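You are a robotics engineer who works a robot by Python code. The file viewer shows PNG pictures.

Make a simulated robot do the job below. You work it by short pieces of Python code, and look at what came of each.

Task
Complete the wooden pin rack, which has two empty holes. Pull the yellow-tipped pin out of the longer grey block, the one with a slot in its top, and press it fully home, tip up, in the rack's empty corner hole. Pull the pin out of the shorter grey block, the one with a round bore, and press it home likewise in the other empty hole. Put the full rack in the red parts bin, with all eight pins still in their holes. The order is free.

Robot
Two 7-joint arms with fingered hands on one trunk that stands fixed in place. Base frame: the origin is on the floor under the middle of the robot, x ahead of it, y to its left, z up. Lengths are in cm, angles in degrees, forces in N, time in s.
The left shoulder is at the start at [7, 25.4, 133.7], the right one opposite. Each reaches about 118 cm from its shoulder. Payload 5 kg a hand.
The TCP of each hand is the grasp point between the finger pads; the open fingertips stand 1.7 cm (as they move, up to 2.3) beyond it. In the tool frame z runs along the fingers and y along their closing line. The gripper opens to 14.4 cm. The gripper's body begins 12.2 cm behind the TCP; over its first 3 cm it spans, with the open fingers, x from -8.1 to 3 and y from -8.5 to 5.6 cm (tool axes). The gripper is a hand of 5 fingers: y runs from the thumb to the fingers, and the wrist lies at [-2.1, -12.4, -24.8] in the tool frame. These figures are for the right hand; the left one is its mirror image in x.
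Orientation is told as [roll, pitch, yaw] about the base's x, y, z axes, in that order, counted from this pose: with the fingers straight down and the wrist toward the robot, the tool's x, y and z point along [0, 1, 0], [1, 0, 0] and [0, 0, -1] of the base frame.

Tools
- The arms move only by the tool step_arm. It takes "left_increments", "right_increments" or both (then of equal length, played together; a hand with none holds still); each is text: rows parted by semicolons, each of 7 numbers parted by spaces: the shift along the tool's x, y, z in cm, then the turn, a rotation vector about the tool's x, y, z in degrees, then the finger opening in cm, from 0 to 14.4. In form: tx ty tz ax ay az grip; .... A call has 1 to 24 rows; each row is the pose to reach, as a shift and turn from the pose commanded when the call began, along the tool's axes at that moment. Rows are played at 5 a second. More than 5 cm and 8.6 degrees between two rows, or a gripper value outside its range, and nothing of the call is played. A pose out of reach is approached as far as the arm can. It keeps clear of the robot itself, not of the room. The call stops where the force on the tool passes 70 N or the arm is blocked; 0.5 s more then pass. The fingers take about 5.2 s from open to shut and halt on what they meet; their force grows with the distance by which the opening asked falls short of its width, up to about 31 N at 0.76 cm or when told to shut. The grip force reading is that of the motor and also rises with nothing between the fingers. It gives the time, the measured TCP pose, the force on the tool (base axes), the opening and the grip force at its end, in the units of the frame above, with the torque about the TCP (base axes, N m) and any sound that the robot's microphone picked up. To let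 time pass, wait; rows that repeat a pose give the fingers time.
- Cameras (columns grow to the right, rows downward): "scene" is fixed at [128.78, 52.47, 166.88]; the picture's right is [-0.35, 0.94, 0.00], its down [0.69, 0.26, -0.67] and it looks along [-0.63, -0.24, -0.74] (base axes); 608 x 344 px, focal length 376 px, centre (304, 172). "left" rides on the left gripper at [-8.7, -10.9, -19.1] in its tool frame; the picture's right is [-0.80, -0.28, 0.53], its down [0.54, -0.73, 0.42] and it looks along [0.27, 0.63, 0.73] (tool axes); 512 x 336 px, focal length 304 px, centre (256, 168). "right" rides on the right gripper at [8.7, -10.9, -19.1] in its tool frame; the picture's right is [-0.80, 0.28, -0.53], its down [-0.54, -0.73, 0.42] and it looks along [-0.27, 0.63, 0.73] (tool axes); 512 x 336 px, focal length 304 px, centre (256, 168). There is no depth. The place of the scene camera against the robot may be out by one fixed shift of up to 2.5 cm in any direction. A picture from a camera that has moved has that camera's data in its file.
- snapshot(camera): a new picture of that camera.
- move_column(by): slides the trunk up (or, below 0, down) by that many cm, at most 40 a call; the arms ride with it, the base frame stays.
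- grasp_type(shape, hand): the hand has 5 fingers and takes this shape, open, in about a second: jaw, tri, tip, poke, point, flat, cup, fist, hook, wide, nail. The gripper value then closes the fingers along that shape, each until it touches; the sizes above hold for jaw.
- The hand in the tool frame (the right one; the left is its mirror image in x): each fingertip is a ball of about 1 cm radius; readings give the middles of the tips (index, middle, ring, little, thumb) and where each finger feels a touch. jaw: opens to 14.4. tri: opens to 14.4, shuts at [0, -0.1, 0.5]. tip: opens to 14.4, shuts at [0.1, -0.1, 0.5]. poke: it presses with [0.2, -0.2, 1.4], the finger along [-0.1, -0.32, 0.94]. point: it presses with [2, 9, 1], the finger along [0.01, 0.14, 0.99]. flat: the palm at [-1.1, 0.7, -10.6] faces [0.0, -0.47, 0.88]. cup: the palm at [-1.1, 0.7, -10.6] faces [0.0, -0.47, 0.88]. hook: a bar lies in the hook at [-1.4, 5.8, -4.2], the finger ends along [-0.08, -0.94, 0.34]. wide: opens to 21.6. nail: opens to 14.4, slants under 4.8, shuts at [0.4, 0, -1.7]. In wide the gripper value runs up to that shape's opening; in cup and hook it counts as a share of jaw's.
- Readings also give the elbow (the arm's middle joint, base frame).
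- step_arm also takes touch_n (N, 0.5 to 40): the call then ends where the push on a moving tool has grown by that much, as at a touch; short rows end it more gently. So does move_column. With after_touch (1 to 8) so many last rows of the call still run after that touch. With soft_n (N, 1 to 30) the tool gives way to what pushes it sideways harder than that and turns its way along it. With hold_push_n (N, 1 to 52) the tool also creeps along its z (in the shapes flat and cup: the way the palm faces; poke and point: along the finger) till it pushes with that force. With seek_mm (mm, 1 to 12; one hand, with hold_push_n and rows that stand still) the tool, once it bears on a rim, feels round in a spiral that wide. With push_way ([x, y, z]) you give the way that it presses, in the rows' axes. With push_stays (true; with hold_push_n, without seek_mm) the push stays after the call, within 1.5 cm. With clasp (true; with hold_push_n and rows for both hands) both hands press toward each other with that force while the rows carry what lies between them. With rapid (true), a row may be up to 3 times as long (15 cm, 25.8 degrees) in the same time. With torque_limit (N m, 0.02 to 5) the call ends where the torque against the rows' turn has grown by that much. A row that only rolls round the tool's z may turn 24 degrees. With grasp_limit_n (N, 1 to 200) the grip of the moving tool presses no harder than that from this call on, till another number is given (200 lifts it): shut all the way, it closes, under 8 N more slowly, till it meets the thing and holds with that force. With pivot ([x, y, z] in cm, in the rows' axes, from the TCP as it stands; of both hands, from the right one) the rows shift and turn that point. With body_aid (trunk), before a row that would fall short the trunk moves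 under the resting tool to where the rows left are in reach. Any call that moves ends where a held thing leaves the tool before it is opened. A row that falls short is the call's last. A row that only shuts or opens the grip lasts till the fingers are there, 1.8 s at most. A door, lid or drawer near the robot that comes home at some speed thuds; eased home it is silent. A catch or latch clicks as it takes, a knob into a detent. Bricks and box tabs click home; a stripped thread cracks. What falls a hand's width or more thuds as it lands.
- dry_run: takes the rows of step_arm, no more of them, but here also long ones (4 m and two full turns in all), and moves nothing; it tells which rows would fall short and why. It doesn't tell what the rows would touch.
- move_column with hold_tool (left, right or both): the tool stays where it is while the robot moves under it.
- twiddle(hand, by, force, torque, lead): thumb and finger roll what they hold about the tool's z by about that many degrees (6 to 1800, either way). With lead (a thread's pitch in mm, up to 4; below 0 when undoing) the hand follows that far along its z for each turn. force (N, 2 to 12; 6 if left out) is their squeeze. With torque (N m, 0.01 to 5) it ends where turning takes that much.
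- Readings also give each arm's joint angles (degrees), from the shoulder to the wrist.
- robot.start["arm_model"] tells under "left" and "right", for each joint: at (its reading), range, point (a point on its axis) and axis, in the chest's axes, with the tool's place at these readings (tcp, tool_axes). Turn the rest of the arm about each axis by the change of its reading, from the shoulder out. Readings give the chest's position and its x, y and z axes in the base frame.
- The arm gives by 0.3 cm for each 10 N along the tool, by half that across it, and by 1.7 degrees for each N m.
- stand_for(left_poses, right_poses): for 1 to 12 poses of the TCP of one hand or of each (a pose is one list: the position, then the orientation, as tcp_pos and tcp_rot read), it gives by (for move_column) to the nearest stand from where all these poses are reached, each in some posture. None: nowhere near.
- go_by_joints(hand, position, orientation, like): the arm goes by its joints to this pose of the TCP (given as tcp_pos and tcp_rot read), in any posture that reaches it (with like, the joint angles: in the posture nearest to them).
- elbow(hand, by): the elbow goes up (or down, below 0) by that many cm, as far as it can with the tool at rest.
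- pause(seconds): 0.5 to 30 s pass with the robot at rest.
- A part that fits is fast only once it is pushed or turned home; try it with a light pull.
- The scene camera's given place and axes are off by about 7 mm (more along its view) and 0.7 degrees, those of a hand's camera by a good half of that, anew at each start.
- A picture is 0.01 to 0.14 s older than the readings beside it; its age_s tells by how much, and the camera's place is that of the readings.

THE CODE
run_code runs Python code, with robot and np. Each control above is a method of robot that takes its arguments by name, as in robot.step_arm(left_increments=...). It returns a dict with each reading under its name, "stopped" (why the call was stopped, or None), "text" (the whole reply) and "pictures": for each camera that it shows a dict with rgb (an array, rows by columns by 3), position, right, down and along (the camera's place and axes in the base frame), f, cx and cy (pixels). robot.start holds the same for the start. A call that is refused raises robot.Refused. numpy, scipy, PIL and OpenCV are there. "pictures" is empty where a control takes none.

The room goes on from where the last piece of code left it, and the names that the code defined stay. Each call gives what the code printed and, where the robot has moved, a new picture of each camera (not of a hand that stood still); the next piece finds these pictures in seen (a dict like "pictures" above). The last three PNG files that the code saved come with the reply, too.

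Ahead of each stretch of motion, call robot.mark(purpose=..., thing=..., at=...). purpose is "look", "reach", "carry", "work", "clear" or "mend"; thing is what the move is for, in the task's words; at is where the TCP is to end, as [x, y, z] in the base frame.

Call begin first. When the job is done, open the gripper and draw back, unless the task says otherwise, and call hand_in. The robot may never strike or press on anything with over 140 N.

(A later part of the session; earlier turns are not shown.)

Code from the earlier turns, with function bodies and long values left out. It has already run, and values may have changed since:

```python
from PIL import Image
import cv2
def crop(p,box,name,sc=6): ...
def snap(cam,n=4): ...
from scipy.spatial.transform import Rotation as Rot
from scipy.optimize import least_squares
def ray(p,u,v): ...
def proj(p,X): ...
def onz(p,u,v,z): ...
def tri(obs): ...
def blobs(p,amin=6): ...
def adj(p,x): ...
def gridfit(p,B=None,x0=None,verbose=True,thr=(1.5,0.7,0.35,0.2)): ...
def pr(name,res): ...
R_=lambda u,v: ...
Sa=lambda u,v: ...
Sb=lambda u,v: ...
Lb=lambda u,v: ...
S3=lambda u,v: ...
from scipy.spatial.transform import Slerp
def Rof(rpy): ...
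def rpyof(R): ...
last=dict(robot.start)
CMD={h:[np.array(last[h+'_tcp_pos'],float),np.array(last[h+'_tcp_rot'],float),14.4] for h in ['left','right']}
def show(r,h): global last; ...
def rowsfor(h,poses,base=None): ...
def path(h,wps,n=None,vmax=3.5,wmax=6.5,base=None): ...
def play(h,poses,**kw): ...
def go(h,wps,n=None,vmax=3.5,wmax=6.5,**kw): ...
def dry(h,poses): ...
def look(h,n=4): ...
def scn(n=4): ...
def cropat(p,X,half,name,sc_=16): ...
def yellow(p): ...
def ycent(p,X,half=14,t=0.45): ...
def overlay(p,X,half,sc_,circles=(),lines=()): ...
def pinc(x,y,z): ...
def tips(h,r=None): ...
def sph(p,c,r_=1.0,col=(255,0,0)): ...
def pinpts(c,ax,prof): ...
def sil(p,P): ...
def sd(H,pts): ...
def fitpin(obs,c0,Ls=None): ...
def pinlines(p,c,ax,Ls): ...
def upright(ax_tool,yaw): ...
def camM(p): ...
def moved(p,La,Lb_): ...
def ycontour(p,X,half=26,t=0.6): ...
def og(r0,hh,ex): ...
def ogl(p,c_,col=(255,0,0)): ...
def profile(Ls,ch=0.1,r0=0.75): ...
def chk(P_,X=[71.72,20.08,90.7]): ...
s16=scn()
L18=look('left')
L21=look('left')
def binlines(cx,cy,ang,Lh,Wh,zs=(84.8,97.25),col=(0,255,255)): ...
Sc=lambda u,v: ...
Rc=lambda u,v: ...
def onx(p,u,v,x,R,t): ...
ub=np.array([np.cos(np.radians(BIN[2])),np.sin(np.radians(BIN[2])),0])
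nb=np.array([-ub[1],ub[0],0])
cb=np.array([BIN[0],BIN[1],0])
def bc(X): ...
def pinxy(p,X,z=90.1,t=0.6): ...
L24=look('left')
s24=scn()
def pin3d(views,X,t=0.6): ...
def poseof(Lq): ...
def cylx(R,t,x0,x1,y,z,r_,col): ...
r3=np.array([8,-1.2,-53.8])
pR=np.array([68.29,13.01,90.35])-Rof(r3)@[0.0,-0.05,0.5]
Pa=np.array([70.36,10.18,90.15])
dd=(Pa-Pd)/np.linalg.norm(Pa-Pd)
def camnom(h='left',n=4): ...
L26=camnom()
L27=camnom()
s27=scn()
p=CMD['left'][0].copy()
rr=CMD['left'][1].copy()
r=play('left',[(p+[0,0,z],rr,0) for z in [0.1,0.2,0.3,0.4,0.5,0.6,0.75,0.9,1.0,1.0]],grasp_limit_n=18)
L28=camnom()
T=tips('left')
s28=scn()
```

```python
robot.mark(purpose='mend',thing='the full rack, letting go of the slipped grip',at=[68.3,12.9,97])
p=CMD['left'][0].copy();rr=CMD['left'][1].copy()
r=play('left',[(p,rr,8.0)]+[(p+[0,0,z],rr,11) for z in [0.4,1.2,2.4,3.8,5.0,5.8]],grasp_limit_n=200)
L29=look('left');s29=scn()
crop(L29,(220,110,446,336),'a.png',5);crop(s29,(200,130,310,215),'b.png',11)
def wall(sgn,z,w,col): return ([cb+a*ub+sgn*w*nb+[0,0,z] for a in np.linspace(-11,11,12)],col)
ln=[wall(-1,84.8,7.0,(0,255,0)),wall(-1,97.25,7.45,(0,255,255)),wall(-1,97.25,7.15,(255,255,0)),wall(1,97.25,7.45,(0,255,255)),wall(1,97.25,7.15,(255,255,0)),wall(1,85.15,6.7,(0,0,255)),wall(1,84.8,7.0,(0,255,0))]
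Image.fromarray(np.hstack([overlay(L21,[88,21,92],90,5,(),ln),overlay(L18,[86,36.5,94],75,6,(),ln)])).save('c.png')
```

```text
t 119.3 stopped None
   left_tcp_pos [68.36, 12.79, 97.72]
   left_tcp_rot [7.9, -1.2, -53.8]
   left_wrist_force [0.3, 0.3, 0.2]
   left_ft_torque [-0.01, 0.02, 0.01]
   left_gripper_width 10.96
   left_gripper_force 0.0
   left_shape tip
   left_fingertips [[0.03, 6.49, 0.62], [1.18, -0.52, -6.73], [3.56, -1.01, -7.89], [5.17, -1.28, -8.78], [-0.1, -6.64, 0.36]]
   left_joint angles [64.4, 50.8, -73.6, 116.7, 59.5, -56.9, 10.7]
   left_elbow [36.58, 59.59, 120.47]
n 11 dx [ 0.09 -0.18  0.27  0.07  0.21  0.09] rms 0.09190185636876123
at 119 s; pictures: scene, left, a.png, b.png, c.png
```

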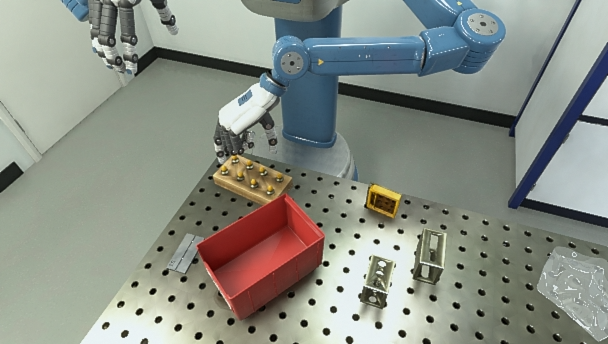

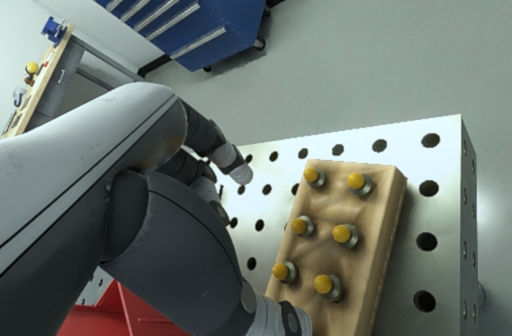

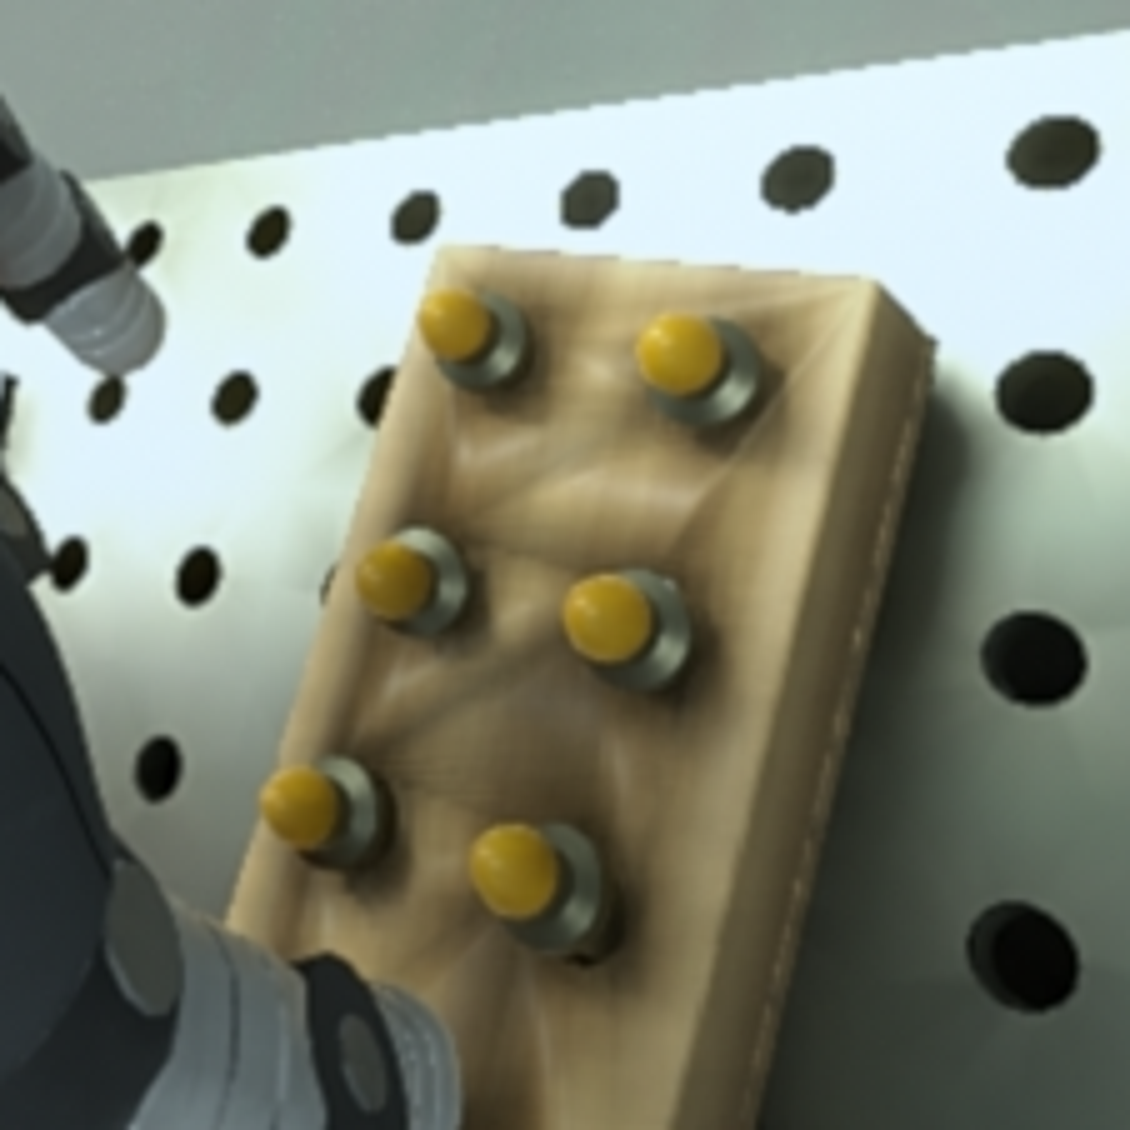

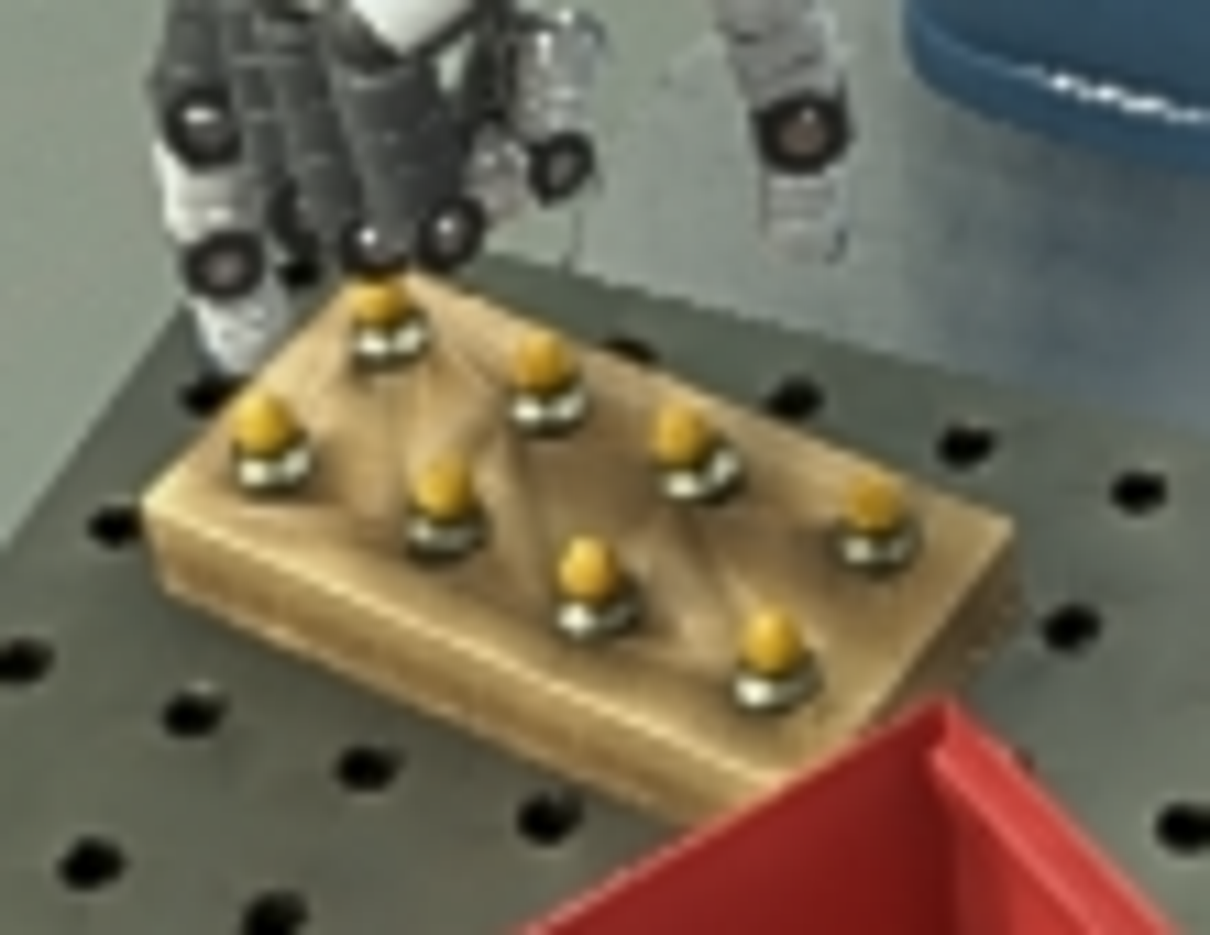

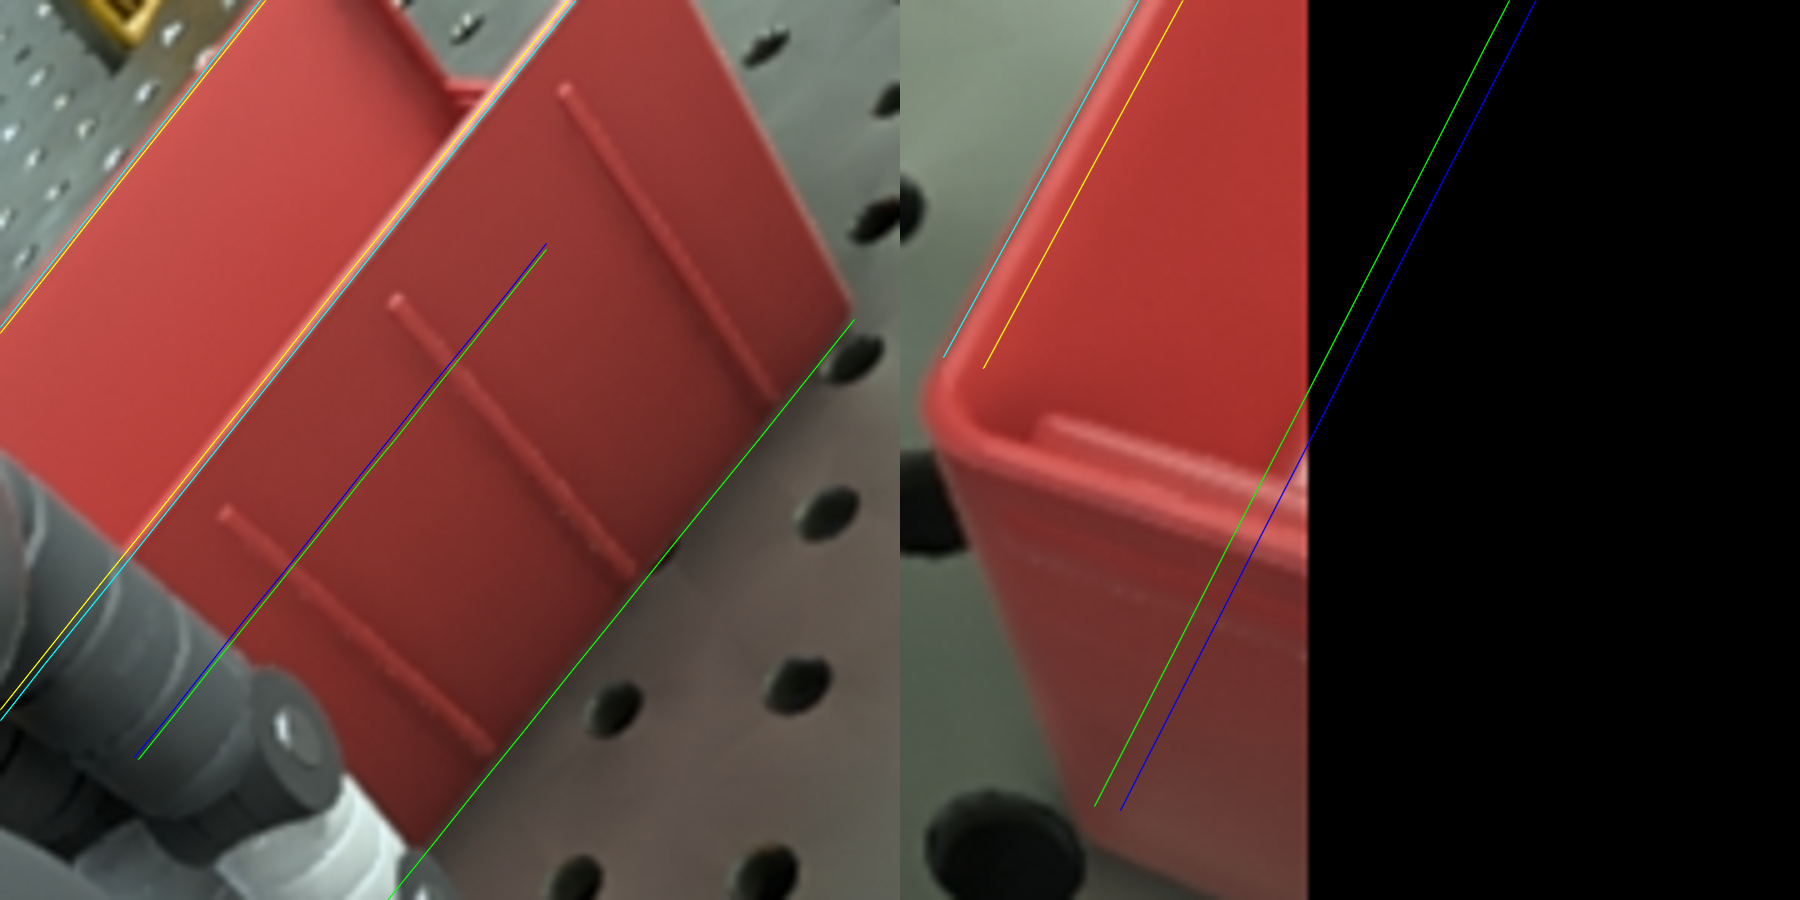

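```python
for X in [(69.6,5.25),(64.7,6),(70.2,10.4),(65.4,10.9),(71.2,15.15),(66.4,15.6)]: print(X,pinxy(L29,X)[0],pinxy(L24,X)[0],'scene shift px',np.array(ycent(s29,[*X,90.3],half=6,t=0.62)[1:])-ycent(s16,[*X,90.3],half=6,t=0.62)[1:] if X[0]<71 else '')
fT=np.array([0,0.882,0.471]);nT=np.array([0,-0.471,0.882]);xT=np.array([1.,0,0])
def handR(nrm,fwd,slant,lean=0):
    nrm=np.array(nrm,float);f=np.array([0,0,-1.])*np.cos(np.radians(slant))+np.array(fwd)*np.sin(np.radians(slant))
    f2=f*np.cos(np.radians(lean))+nrm*np.sin(np.radians(lean));n2=nrm*np.cos(np.radians(lean))-f*np.sin(np.radians(lean))
    return np.stack([np.cross(f2,n2),f2,n2],1)@np.stack([xT,fT,nT],1).T
TIP={'right':np.array([-2.7,14.7,-3.6]),'left':np.array([2.7,14.7,-3.6])}
def clasp_pose(h,c,ang,slant,half=5.8,lean=0):
    u=np.array([np.cos(np.radians(ang)),np.sin(np.radians(ang)),0]);n=np.array([-u[1],u[0],0]);s_=1 if h=='left' else -1
    R=handR(-s_*n,u,slant,lean);return np.array(c)+s_*half*n-R@TIP[h],R
def lst(pR_): return [float(v) for v in [*pR_[0],*rpyof(pR_[1])]]
for slant in (0,10,20):
  for a0 in (-98.8,81.2):
    K=[([68.3,13,87.5],a0),([68.3,13,101.5],a0),([80,20,101.5],(a0-32.75)/2),([91.3,27,101.5],-32.75),([91.3,27,87.8],-32.75)]
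    rr_=robot.stand_for(left_poses=[lst(clasp_pose('left',c_,a,slant)) for c_,a in K],right_poses=[lst(clasp_pose('right',c_,a,slant)) for c_,a in K])
    print(slant,a0,rr_['text'])
```

```text
(69.6, 5.25) [69.5   5.31  0.54] [69.49  5.31  0.51] scene shift px [-0.05  0.04]
(64.7, 6) [64.64  6.07  0.58] [64.62  6.09  0.57] scene shift px [0.04 0.33]
(70.2, 10.4) [69.97 10.59  0.53] [70.26 10.19  0.55] scene shift px [ 1.66 -0.62]
(65.4, 10.9) [65.39 10.96  0.58] [65.39 10.96  0.58] scene shift px [ 0.  -0.1]
(71.2, 15.15) [71.2  15.15  0.57] [71.17 15.08  0.49] scene shift px 
(66.4, 15.6) [66.52 15.41  0.58] [66.19 15.85  0.59] scene shift px [-2.02  0.17]
0 -98.8 by: None
0 81.2 by: None
10 -98.8 by: None
10 81.2 by: None
20 -98.8 by: None
20 81.2 by: 0.0
at 119 s; pictures: scene
```

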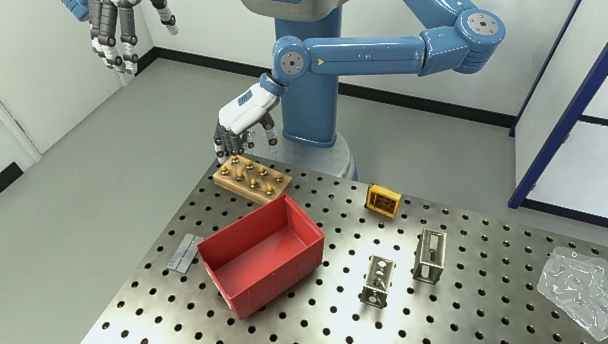

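```python
AM=robot.start['arm_model']
def fk(h,q,dz=0):
    m=AM[h];R=np.eye(3);t=np.zeros(3);pts=[]
    for i in range(7):
        a=np.array(m['axis'][i]);p_=np.array(m['point'][i]);pts.append(R@p_+t)
        Ri=Rot.from_rotvec(a/np.linalg.norm(a)*np.radians(q[i]-m['at'][i])).as_matrix()
        t=R@(p_-Ri@p_)+t;R=R@Ri
    C=np.array(last['chest axes']).T;c0=np.array(last['chest position'])+[0,0,dz]
    return C@(R@np.array(m['tcp'])+t)+c0,C@R@np.array(m['tool_axes']).T,np.array(pts)@C.T+c0
for h in ('left','right'):
    a,b,c_=fk(h,last[h+'_joint angles']);print(h,a,rpyof(b),last[h+'_tcp_pos'],last[h+'_tcp_rot'],c_[3],c_[5])
def ik(h,p_,R_,q0,dz=0):
    lo,hi=np.array(AM[h]['range']).T
    def f(q):
        a,b,_=fk(h,q,dz);m=np.minimum(q-lo,hi-q)
        return np.r_[a-p_,0.5*Rot.from_matrix(b@R_.T).as_rotvec(degrees=True),0.003*(q-q0),0.02*np.maximum(0,12-m)]
    r_=least_squares(f,np.clip(q0,lo+.1,hi-.1),bounds=(lo,hi),max_nfev=40);return r_.x,np.linalg.norm(r_.fun[:6])
def segd(a,b,c_,d):
    s_=np.linspace(0,1,25)[:,None];A_=a+s_*(b-a);B_=c_+s_*(d-c_);return np.linalg.norm(A_[:,None]-B_[None],axis=2).min()
def study(slant,a0,dz=0,lean=0):
    K=[([68.3,13,87.5],a0),([68.3,13,101.5],a0),([74,16.5,101.5],(3*a0-32.75)/4),([80,20,101.5],(a0-32.75)/2),([85.5,23.5,101.5],(a0-3*32.75)/4),([91.3,27,101.5],-32.75),([91.3,27,87.8],-32.75)]
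    q={}
    for h in ('left','right'):
        q[h]=np.array(last[h+'_joint angles'],float);pa=np.array(last[h+'_tcp_pos']);pb,Rb=clasp_pose(h,*K[1],slant,lean=lean)
        sl=Slerp([0,1],Rot.from_matrix([Rof(last[h+'_tcp_rot']),Rb]))
        for t in np.linspace(0.2,1,5): q[h],e_=ik(h,pa+t*(pb-pa),sl(t).as_matrix(),q[h],dz)
    print('slant',slant,'a0',a0,'dz',dz)
    for c_,a in K:
        E={};J={}
        for h in q:
            q[h],E[h]=ik(h,*clasp_pose(h,c_,a,slant,lean=lean),q[h],dz);J[h]=fk(h,q[h],dz)[2]
        print(np.round(q['left']).astype(int),round(E['left'],1),np.round(q['right']).astype(int),round(E['right'],1),'forearm gap',round(segd(J['left'][4],J['left'][5],J['right'][4],J['right'][5]),1))
study(20,81.2);study(20,-98.8);study(30,81.2)
```

```text
left [68.04 12.61 98.03] [  8.02  -1.43 -53.72] [68.36, 12.79, 97.72] [7.9, -1.2, -53.8] [ 36.66  59.3  120.88] [ 59.22  22.33 122.59]
right [ 68.73  -6.17 125.28] [-0.   -0.22  0.07] [69.24, -5.77, 124.86] [-0.1, 0.1, 0.0] [ 49.91 -42.64 124.34] [ 56.2   -8.32 150.06]
slant 20 a0 81.2 dz 0
[  89   29 -108  115   53  -89 -101] 0.0 [ 63  11 -63  72  89 -95  60] 0.0 forearm gap 20.5
[  99   31 -100  118   65  -95 -106] 0.0 [  71   11  -58   75   95 -102   68] 0.0 forearm gap 21.3
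[ 102   43 -105  119   63  -73 -140] 0.0 [ 69  11 -57  78  86 -91  94] 0.0 forearm gap 23.5
[ 131   36 -147  112   82  -26 -172] 1.6 [ 69   7 -58  79  71 -82 122] 0.0 forearm gap 23.3
[ 123   42 -147  108   53  -12 -172] 11.6 [ 70   0 -60  73  54 -80 152] 0.0 forearm gap 22.2
[ 109   32 -138   55  -20   67 -129] 0.0 [ 68 -19 -45  52  22 -84 168] 0.0 forearm gap 21.9
[  98   31 -135   51  -21   61 -134] 0.0 [ 59 -20 -45  48  15 -74 166] 0.0 forearm gap 22.0
slant 20 a0 -98.8 dz 0
[ 76  33 -85  75 109 -96  28] 0.0 [  20  -23  -31  102  -40 -111  172] 15.3 forearm gap 25.2
[  86   35  -83   78  116 -103   34] 0.0 [  28  -23  -35  106  -43 -115  172] 15.1 forearm gap 26.3
[ 86  37 -82  72 116 -99  41] 0.0 [  38  -23  -33   95  -28 -115  172] 11.0 forearm gap 25.4
[ 86  38 -82  65 116 -94  49] 0.0 [  46  -23  -32   83  -14 -107  172] 6.8 forearm gap 24.6
[ 86  39 -82  61 116 -88  58] 0.0 [ 55 -23 -34  69  -1 -98 172] 2.1 forearm gap 22.8
[ 86  39 -82  55 114 -82  68] 0.0 [ 67 -21 -41  52  18 -85 166] 0.0 forearm gap 22.5
[ 77  37 -83  51 113 -75  61] 0.0 [ 59 -20 -44  48  15 -74 166] 0.0 forearm gap 22.3
slant 30 a0 81.2 dz 0
[  91   21 -113  112   54  -95  -99] 0.0 [ 56  15 -56  77  89 -92  54] 0.0 forearm gap 19.7
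[ 101   23 -105  115   65 -101 -104] 0.0 [ 64  14 -52  81  94 -98  63] 0.0 forearm gap 20.8
[ 103   38 -109  122   54  -80 -134] 0.0 [ 61  14 -51  88  81 -86  91] 0.0 forearm gap 23.5
[ 123   43 -136  117   62  -38 -164] 0.0 [ 60   9 -52  90  59 -80 121] 0.0 forearm gap 23.5
[ 123   46 -147  109   44  -10 -172] 7.6 [ 62  -1 -55  83  37 -82 150] 0.0 forearm gap 21.8
[ 112   39 -137   66  -18   56 -136] 0.0 [ 63 -21 -46  58   9 -85 167] 0.0 forearm gap 22.4
[  99   37 -135   61  -16   50 -143] 0.0 [ 53 -22 -46  53   1 -74 167] 0.0 forearm gap 22.5
at 119 s; pictures: none, as the robot has not moved
```

```python
CMD['left'][0]=np.array(last['left_tcp_pos']);CMD['left'][1]=np.array(last['left_tcp_rot'])
pR2=pR+[0.05,-0.12,0.38]
robot.mark(purpose='mend',thing='the full rack, new grip',at=list(pR2))
r=go('left',[(pR2,r3,8.6)],n=10,touch_n=3)
T=tips('left');print(T[[0,4]],'lateral',[(T[i]-Pa)@[-dd[1],dd[0],0] for i in (0,4)])
if not r['stopped']:
    p=CMD['left'][0].copy();rr=CMD['left'][1].copy()
    r=play('left',[(p,rr,0)])
L30=camnom();T=tips('left');print(T[[0,4]],'lateral',[(T[i]-Pa)@[-dd[1],dd[0],0] for i in (0,4)])
crop(L30,(180,110,406,336),'a.png',5)
```

```text
t 122.5 stopped None
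   left_tcp_pos [68.34, 12.87, 91.15]
   left_tcp_rot [7.7, -1.3, -53.8]
   left_wrist_force [-0.3, 0.2, 0.0]
   left_ft_torque [-0.02, -0.01, 0.02]
   left_gripper_width 8.58
   left_gripper_force 0.1
   left_shape tip
   left_fingertips [[-0.03, 5.35, 0.57], [1.18, -0.52, -6.73], [3.49, -1.07, -7.82], [5.19, -1.24, -8.66], [0.06, -5.37, 0.43]]
   left_joint angles [60.2, 50.1, -76.4, 113.9, 54.5, -51.9, 10.6]
   left_elbow [35.79, 59.12, 118.24]
[[71.54  8.57 90.7 ]
 [65.27 17.26 90.61]] lateral [np.float64(0.005269066946862689), np.float64(0.07593012157018206)]
t 127.7 stopped None
   left_tcp_pos [68.37, 13.04, 90.99]
   left_tcp_rot [7.7, -1.3, -53.7]
   left_wrist_force [1.3, 0.7, -0.4]
   left_mean force [0.76, 0.57, 0.4]
   left_ft_torque [0.05, 0.02, 0.0]
   left_gripper_width 6.28
   left_gripper_force 31.6
   left_shape tip
   left_fingertips [[0.07, 4.18, 0.62], [1.25, -0.33, -8.45], [3.65, -0.61, -9.36], [5.29, -0.77, -10.03], [0.06, -4.46, 0.39]]
   left_touch [[0.04, 3.59, 0.6], None, None, None, [-0.09, -3.8, 0.49]]
   left_joint angles [60.2, 50.1, -76.4, 113.9, 54.5, -52.0, 10.6]
   left_elbow [35.83, 59.2, 118.23]
[[70.97  9.75 90.48]
 [65.83 16.69 90.51]] lateral [np.float64(0.24302351078248025), np.float64(0.18739812282607968)]
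at 128 s; pictures: scene, left, a.png
```

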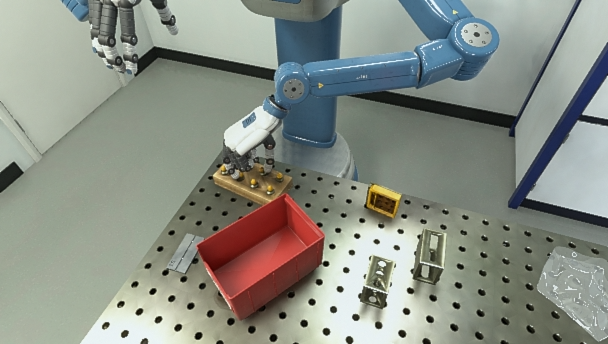

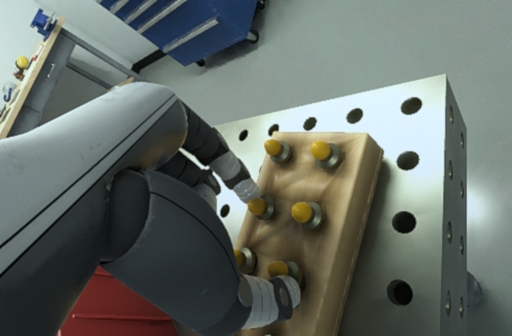

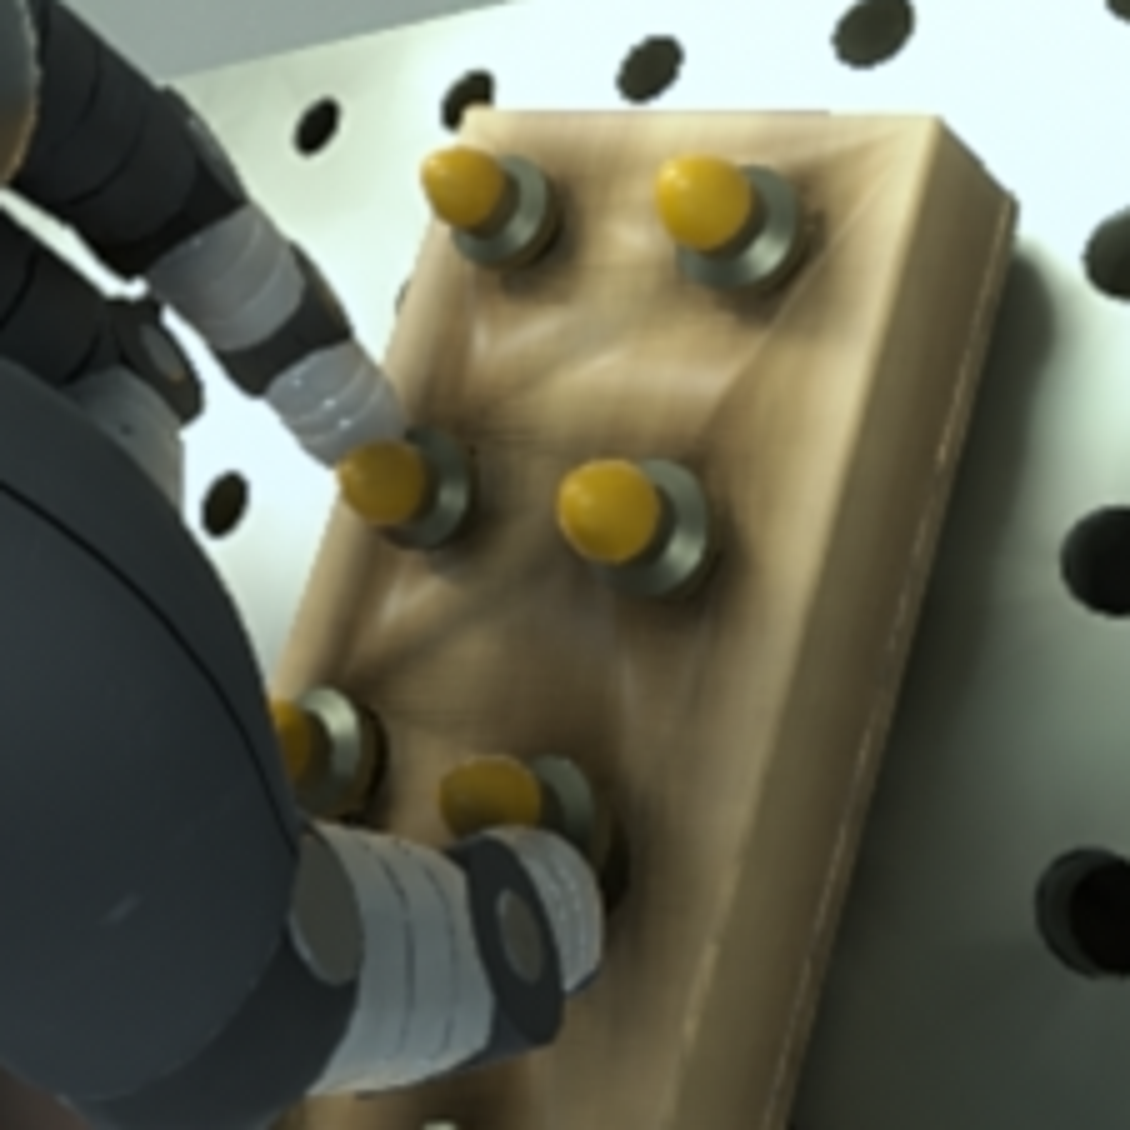

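```python
robot.mark(purpose='carry',thing='the full rack',at=[91.2,27.0,91.3])
p=CMD['left'][0].copy();rr=CMD['left'][1].copy()
r=play('left',[(p+[0,0,z],rr,0) for z in [0.15,0.3,0.5,0.7,0.9,1.15,1.4,1.6]])
L31=camnom();s31=scn()
def feats(P_):
    out=[]
    for uv in [(273,147),(321,150),(256,206),(302,212),(278,269)]:
        o,d=ray(P_,*uv);out.append(ycent(P_,o+25*d,half=22,t=0.66)[1:])
    return np.array(out)
F0=feats(L30);F1=feats(L31);print(F1-F0)
if r['left_wrist_force'][2]<-4:
    r=robot.pause(seconds=2);show(r,'left')
    L32=camnom();print(feats(L32)-F1);L31=L32
crop(L31,(180,110,406,336),'a.png',5);crop(s31,(200,130,310,215),'b.png',11)
```

```text
t 130.6 stopped None
   left_tcp_pos [68.34, 12.95, 92.62]
   left_tcp_rot [7.7, -1.3, -53.9]
   left_wrist_force [-0.2, 0.4, 0.5]
   left_ft_torque [0.02, -0.02, 0.02]
   left_gripper_width 0.79
   left_gripper_force 0.0
   left_shape tip
   left_fingertips [[-0.04, 1.32, 0.6], [1.21, -0.61, -6.65], [3.54, -0.97, -7.85], [5.13, -1.16, -8.8], [-0.04, -1.51, 0.43]]
   left_joint angles [61.1, 50.4, -75.7, 114.7, 55.7, -53.0, 10.5]
   left_elbow [35.68, 59.13, 118.81]
[[12.19  7.58]
 [12.78  8.29]
 [ 8.6  -7.36]
 [14.49  6.43]
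 [12.27 17.07]]
at 131 s; pictures: scene, left, a.png, b.png
```

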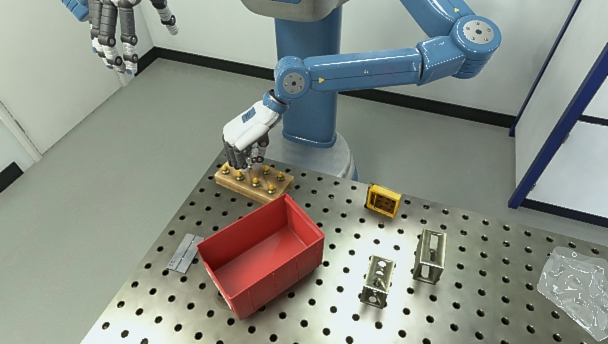

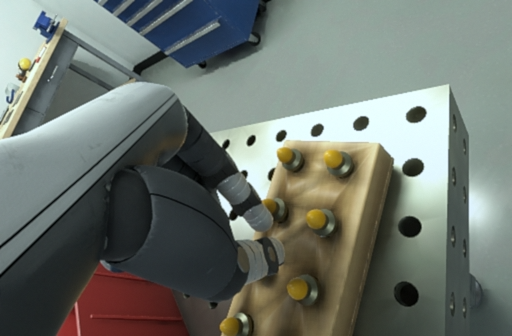

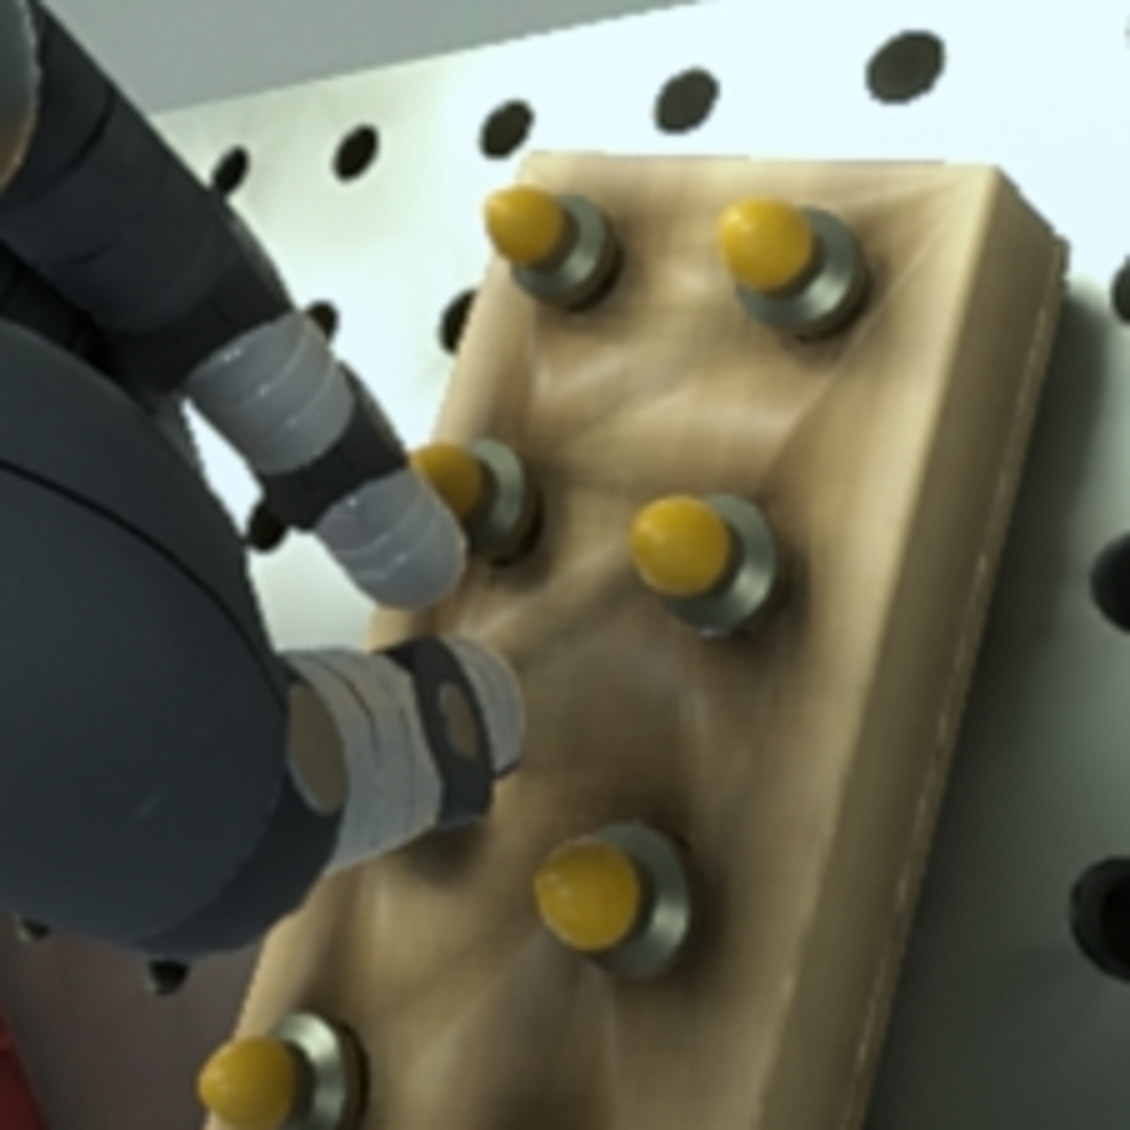

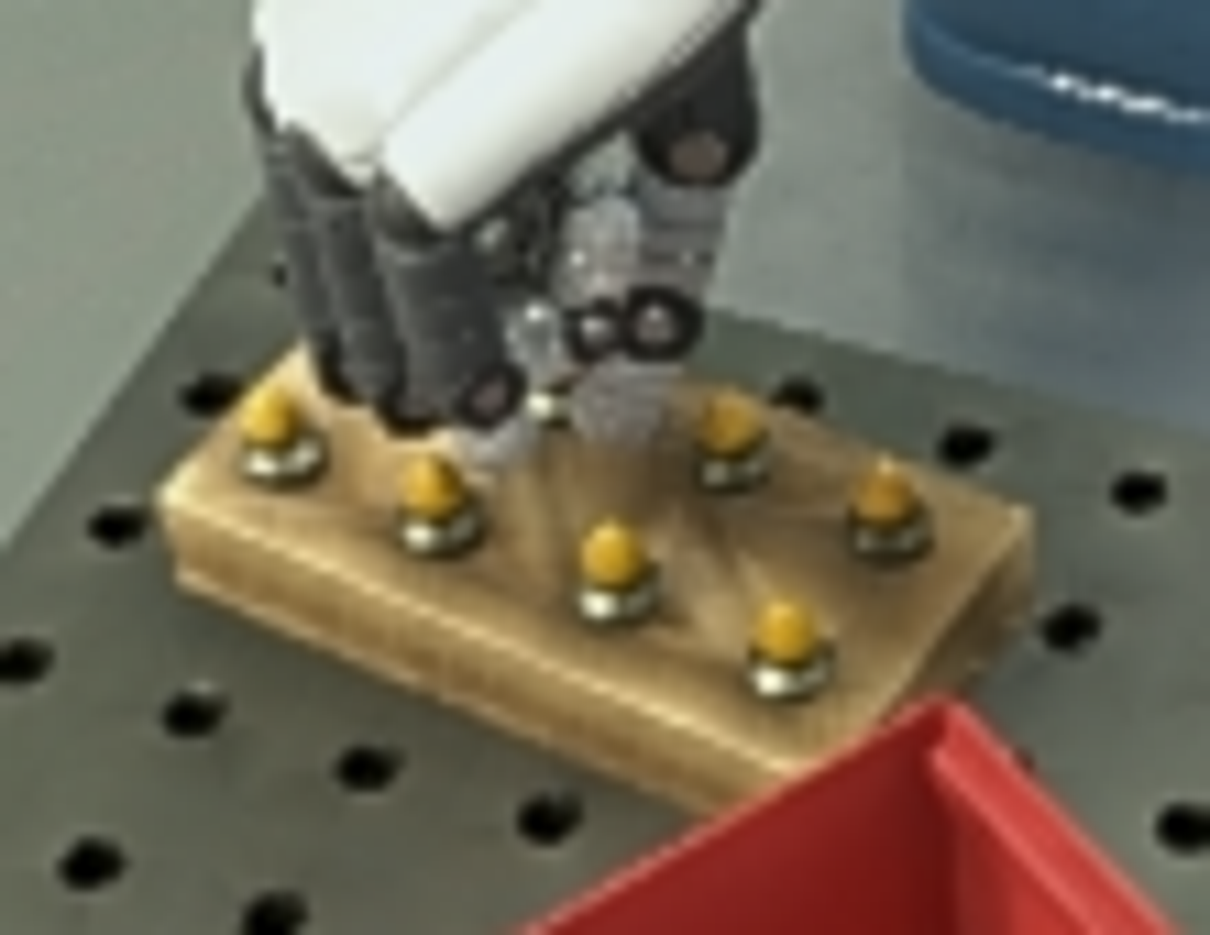

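```python
robot.mark(purpose='mend',thing='the full rack, two-hand grip on the wood',at=[69,12,100])
r=robot.grasp_type(shape='flat',hand='right');show(r,'right')
FT=np.array(r['right_fingertips']);print('x, along, normal',np.c_[FT[:,0],FT@fT,FT@nT])
s33=scn();R33=snap('right')
crop(s33,(0,0,200,120),'a.png',6);crop(R33,(0,0,512,336),'b.png',2)
```

```text
t 131.6 stopped None
   right_tcp_pos [69.26, -5.75, 124.87]
   right_tcp_rot [-0.1, 0.1, -0.1]
   right_wrist_force [0.6, 0.7, 0.4]
   right_ft_torque [0.0, -0.01, -0.01]
   right_gripper_width 0.0
   right_gripper_force 0.1
   right_shape flat
   right_fingertips [[1.64, 13.45, -2.97], [-1.46, 14.8, -2.41], [-4.61, 13.33, -2.93], [-7.69, 10.41, -4.64], [6.6, 7.58, -6.59]]
   right_joint angles [74.6, 24.5, -49.5, 114.8, 48.5, -115.8, 62.9]
   right_elbow [49.83, -42.33, 124.25]
x, along, normal [[ 1.64 10.46 -8.95]
 [-1.46 11.92 -9.1 ]
 [-4.61 10.38 -8.86]
 [-7.69  7.   -9.  ]
 [ 6.6   3.58 -9.38]]
at 133 s; pictures: scene, right, left, a.png, b.png
```

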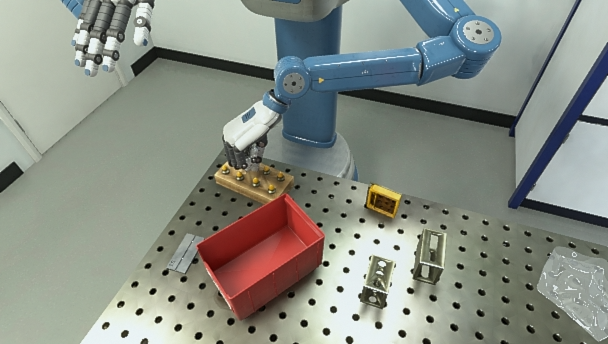

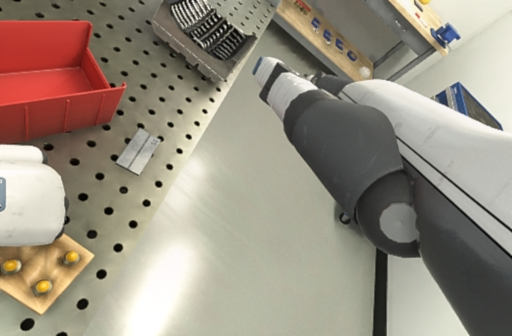

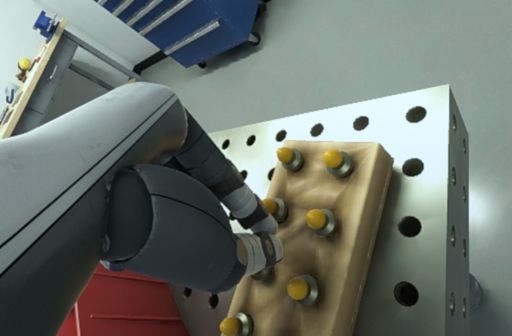

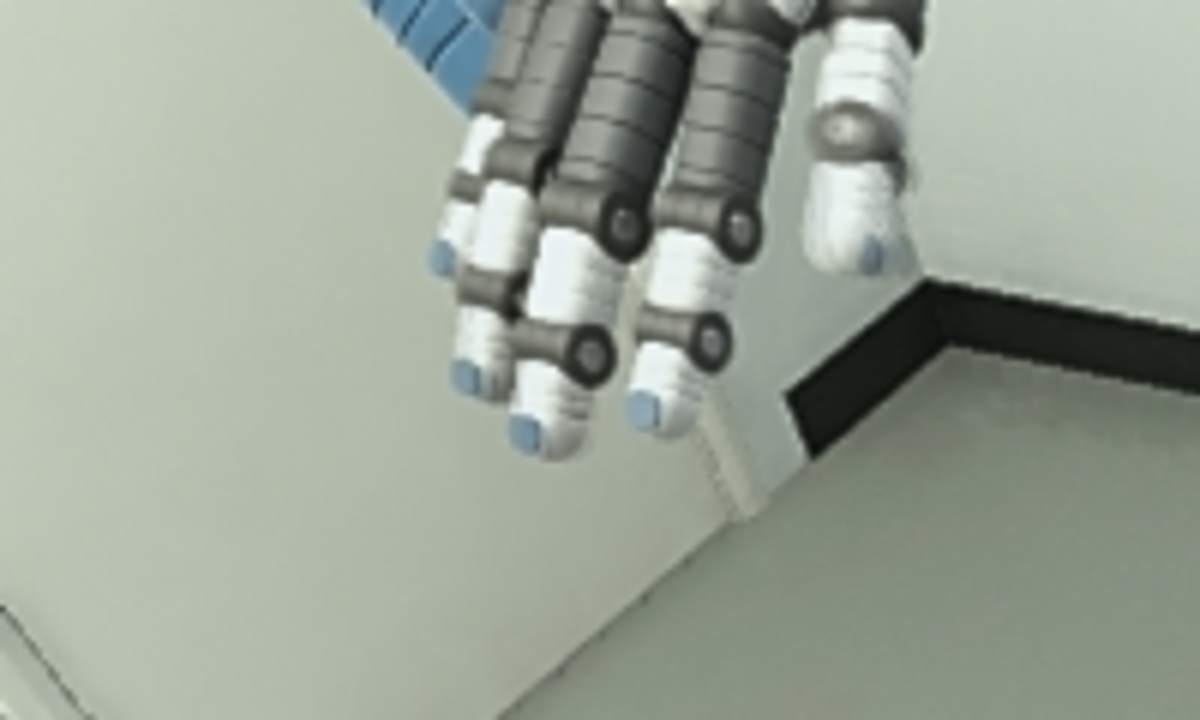

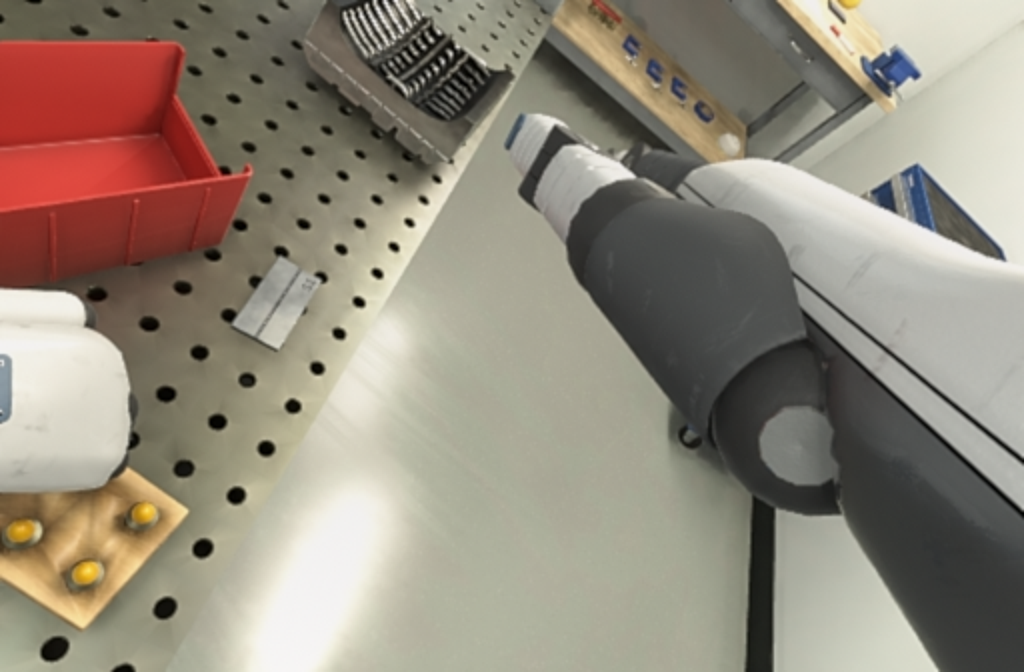

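```python
Rr=Rof(last['right_tcp_rot']);prr=np.array(last['right_tcp_pos'])-[0,0,0.2]
for n,u,v,x in [('idx PIP',738,228,2.55),('idx DIP',710,342,2.62),('idx tip',666,405,1.64),('mid PIP',622,225,-0.2),('mid DIP',592,353,-0.33),('mid tip',549,425,-1.46),('mid MCP',650,10,-1.46),('idx MCP',752,10,1.1)]:
    P=onx(s33,u/6,v/6,x,Rr,prr);print(n,P,'along',round(P@fT,2),'normal',round(P@nT,2))
crop(s33,(65,20,135,85),'a.png',16)
```

```text
idx PIP [ 2.55  8.91 -7.02] along 4.56 normal -10.39
idx DIP [ 2.62 11.7  -4.66] along 8.12 normal -9.62
idx tip [ 1.64 13.39 -3.25] along 10.28 normal -9.17
mid PIP [-0.2  10.64 -7.52] along 5.84 normal -11.65
mid DIP [-0.33 13.52 -4.75] along 9.69 normal -10.56
mid tip [-1.46 15.21 -2.99] along 12.01 normal -9.81
mid MCP [ -1.46   5.35 -11.72] along -0.81 normal -12.86
idx MCP [  1.1    3.86 -11.46] along -1.99 normal -11.93
at 133 s; pictures: a.png
```

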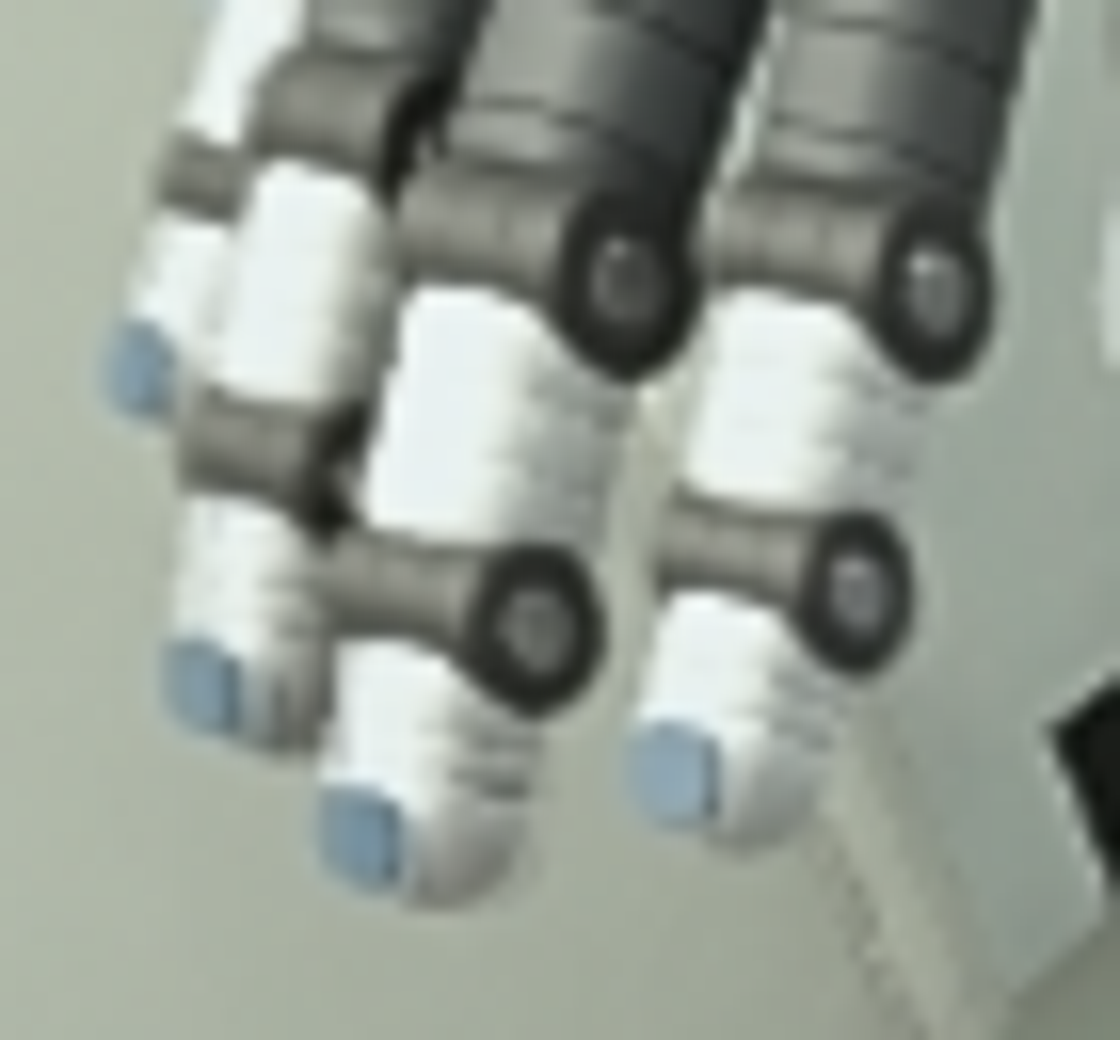

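```python
R,t=poseof(L24);t24=t-[0,0,0.2]
def rect(p,R,t,x,sc_=40):
    ys=np.arange(-10,10,1/sc_);zs=np.arange(-14,3,1/sc_);Y,Z=np.meshgrid(ys,zs)
    uv=proj(p,np.stack([0*Y+x,Y,Z],-1)@R.T+t)-0.5
    im=cv2.remap(p['rgb'].astype('uint8'),uv[...,0].astype(np.float32),uv[...,1].astype(np.float32),cv2.INTER_CUBIC)
    for y in (-8,-7,-6,-5,5,6,7,8): cv2.line(im,(int((y+10)*sc_),0),(int((y+10)*sc_),im.shape[0]),(0,255,255) if abs(y)==7 else (0,120,255),1)
    for z in (-10,-5,0): cv2.line(im,(0,int((z+14)*sc_)),(im.shape[1],int((z+14)*sc_)),(0,120,255),1)
    return im
R9,t9=poseof(L29)
R7_,t7=Rof([7.8,-1.1,-53.8]),np.array([68.33,12.88,90.67])
Image.fromarray(np.vstack([np.hstack([rect(s24,R,t24,0),rect(s29,R9,t9-[0,0,.2],0)]),np.hstack([rect(s27,R7_,t7,0),rect(L24,R,t24,0)])])).save('a.png')
```

```text
at 133 s; pictures: a.png
```

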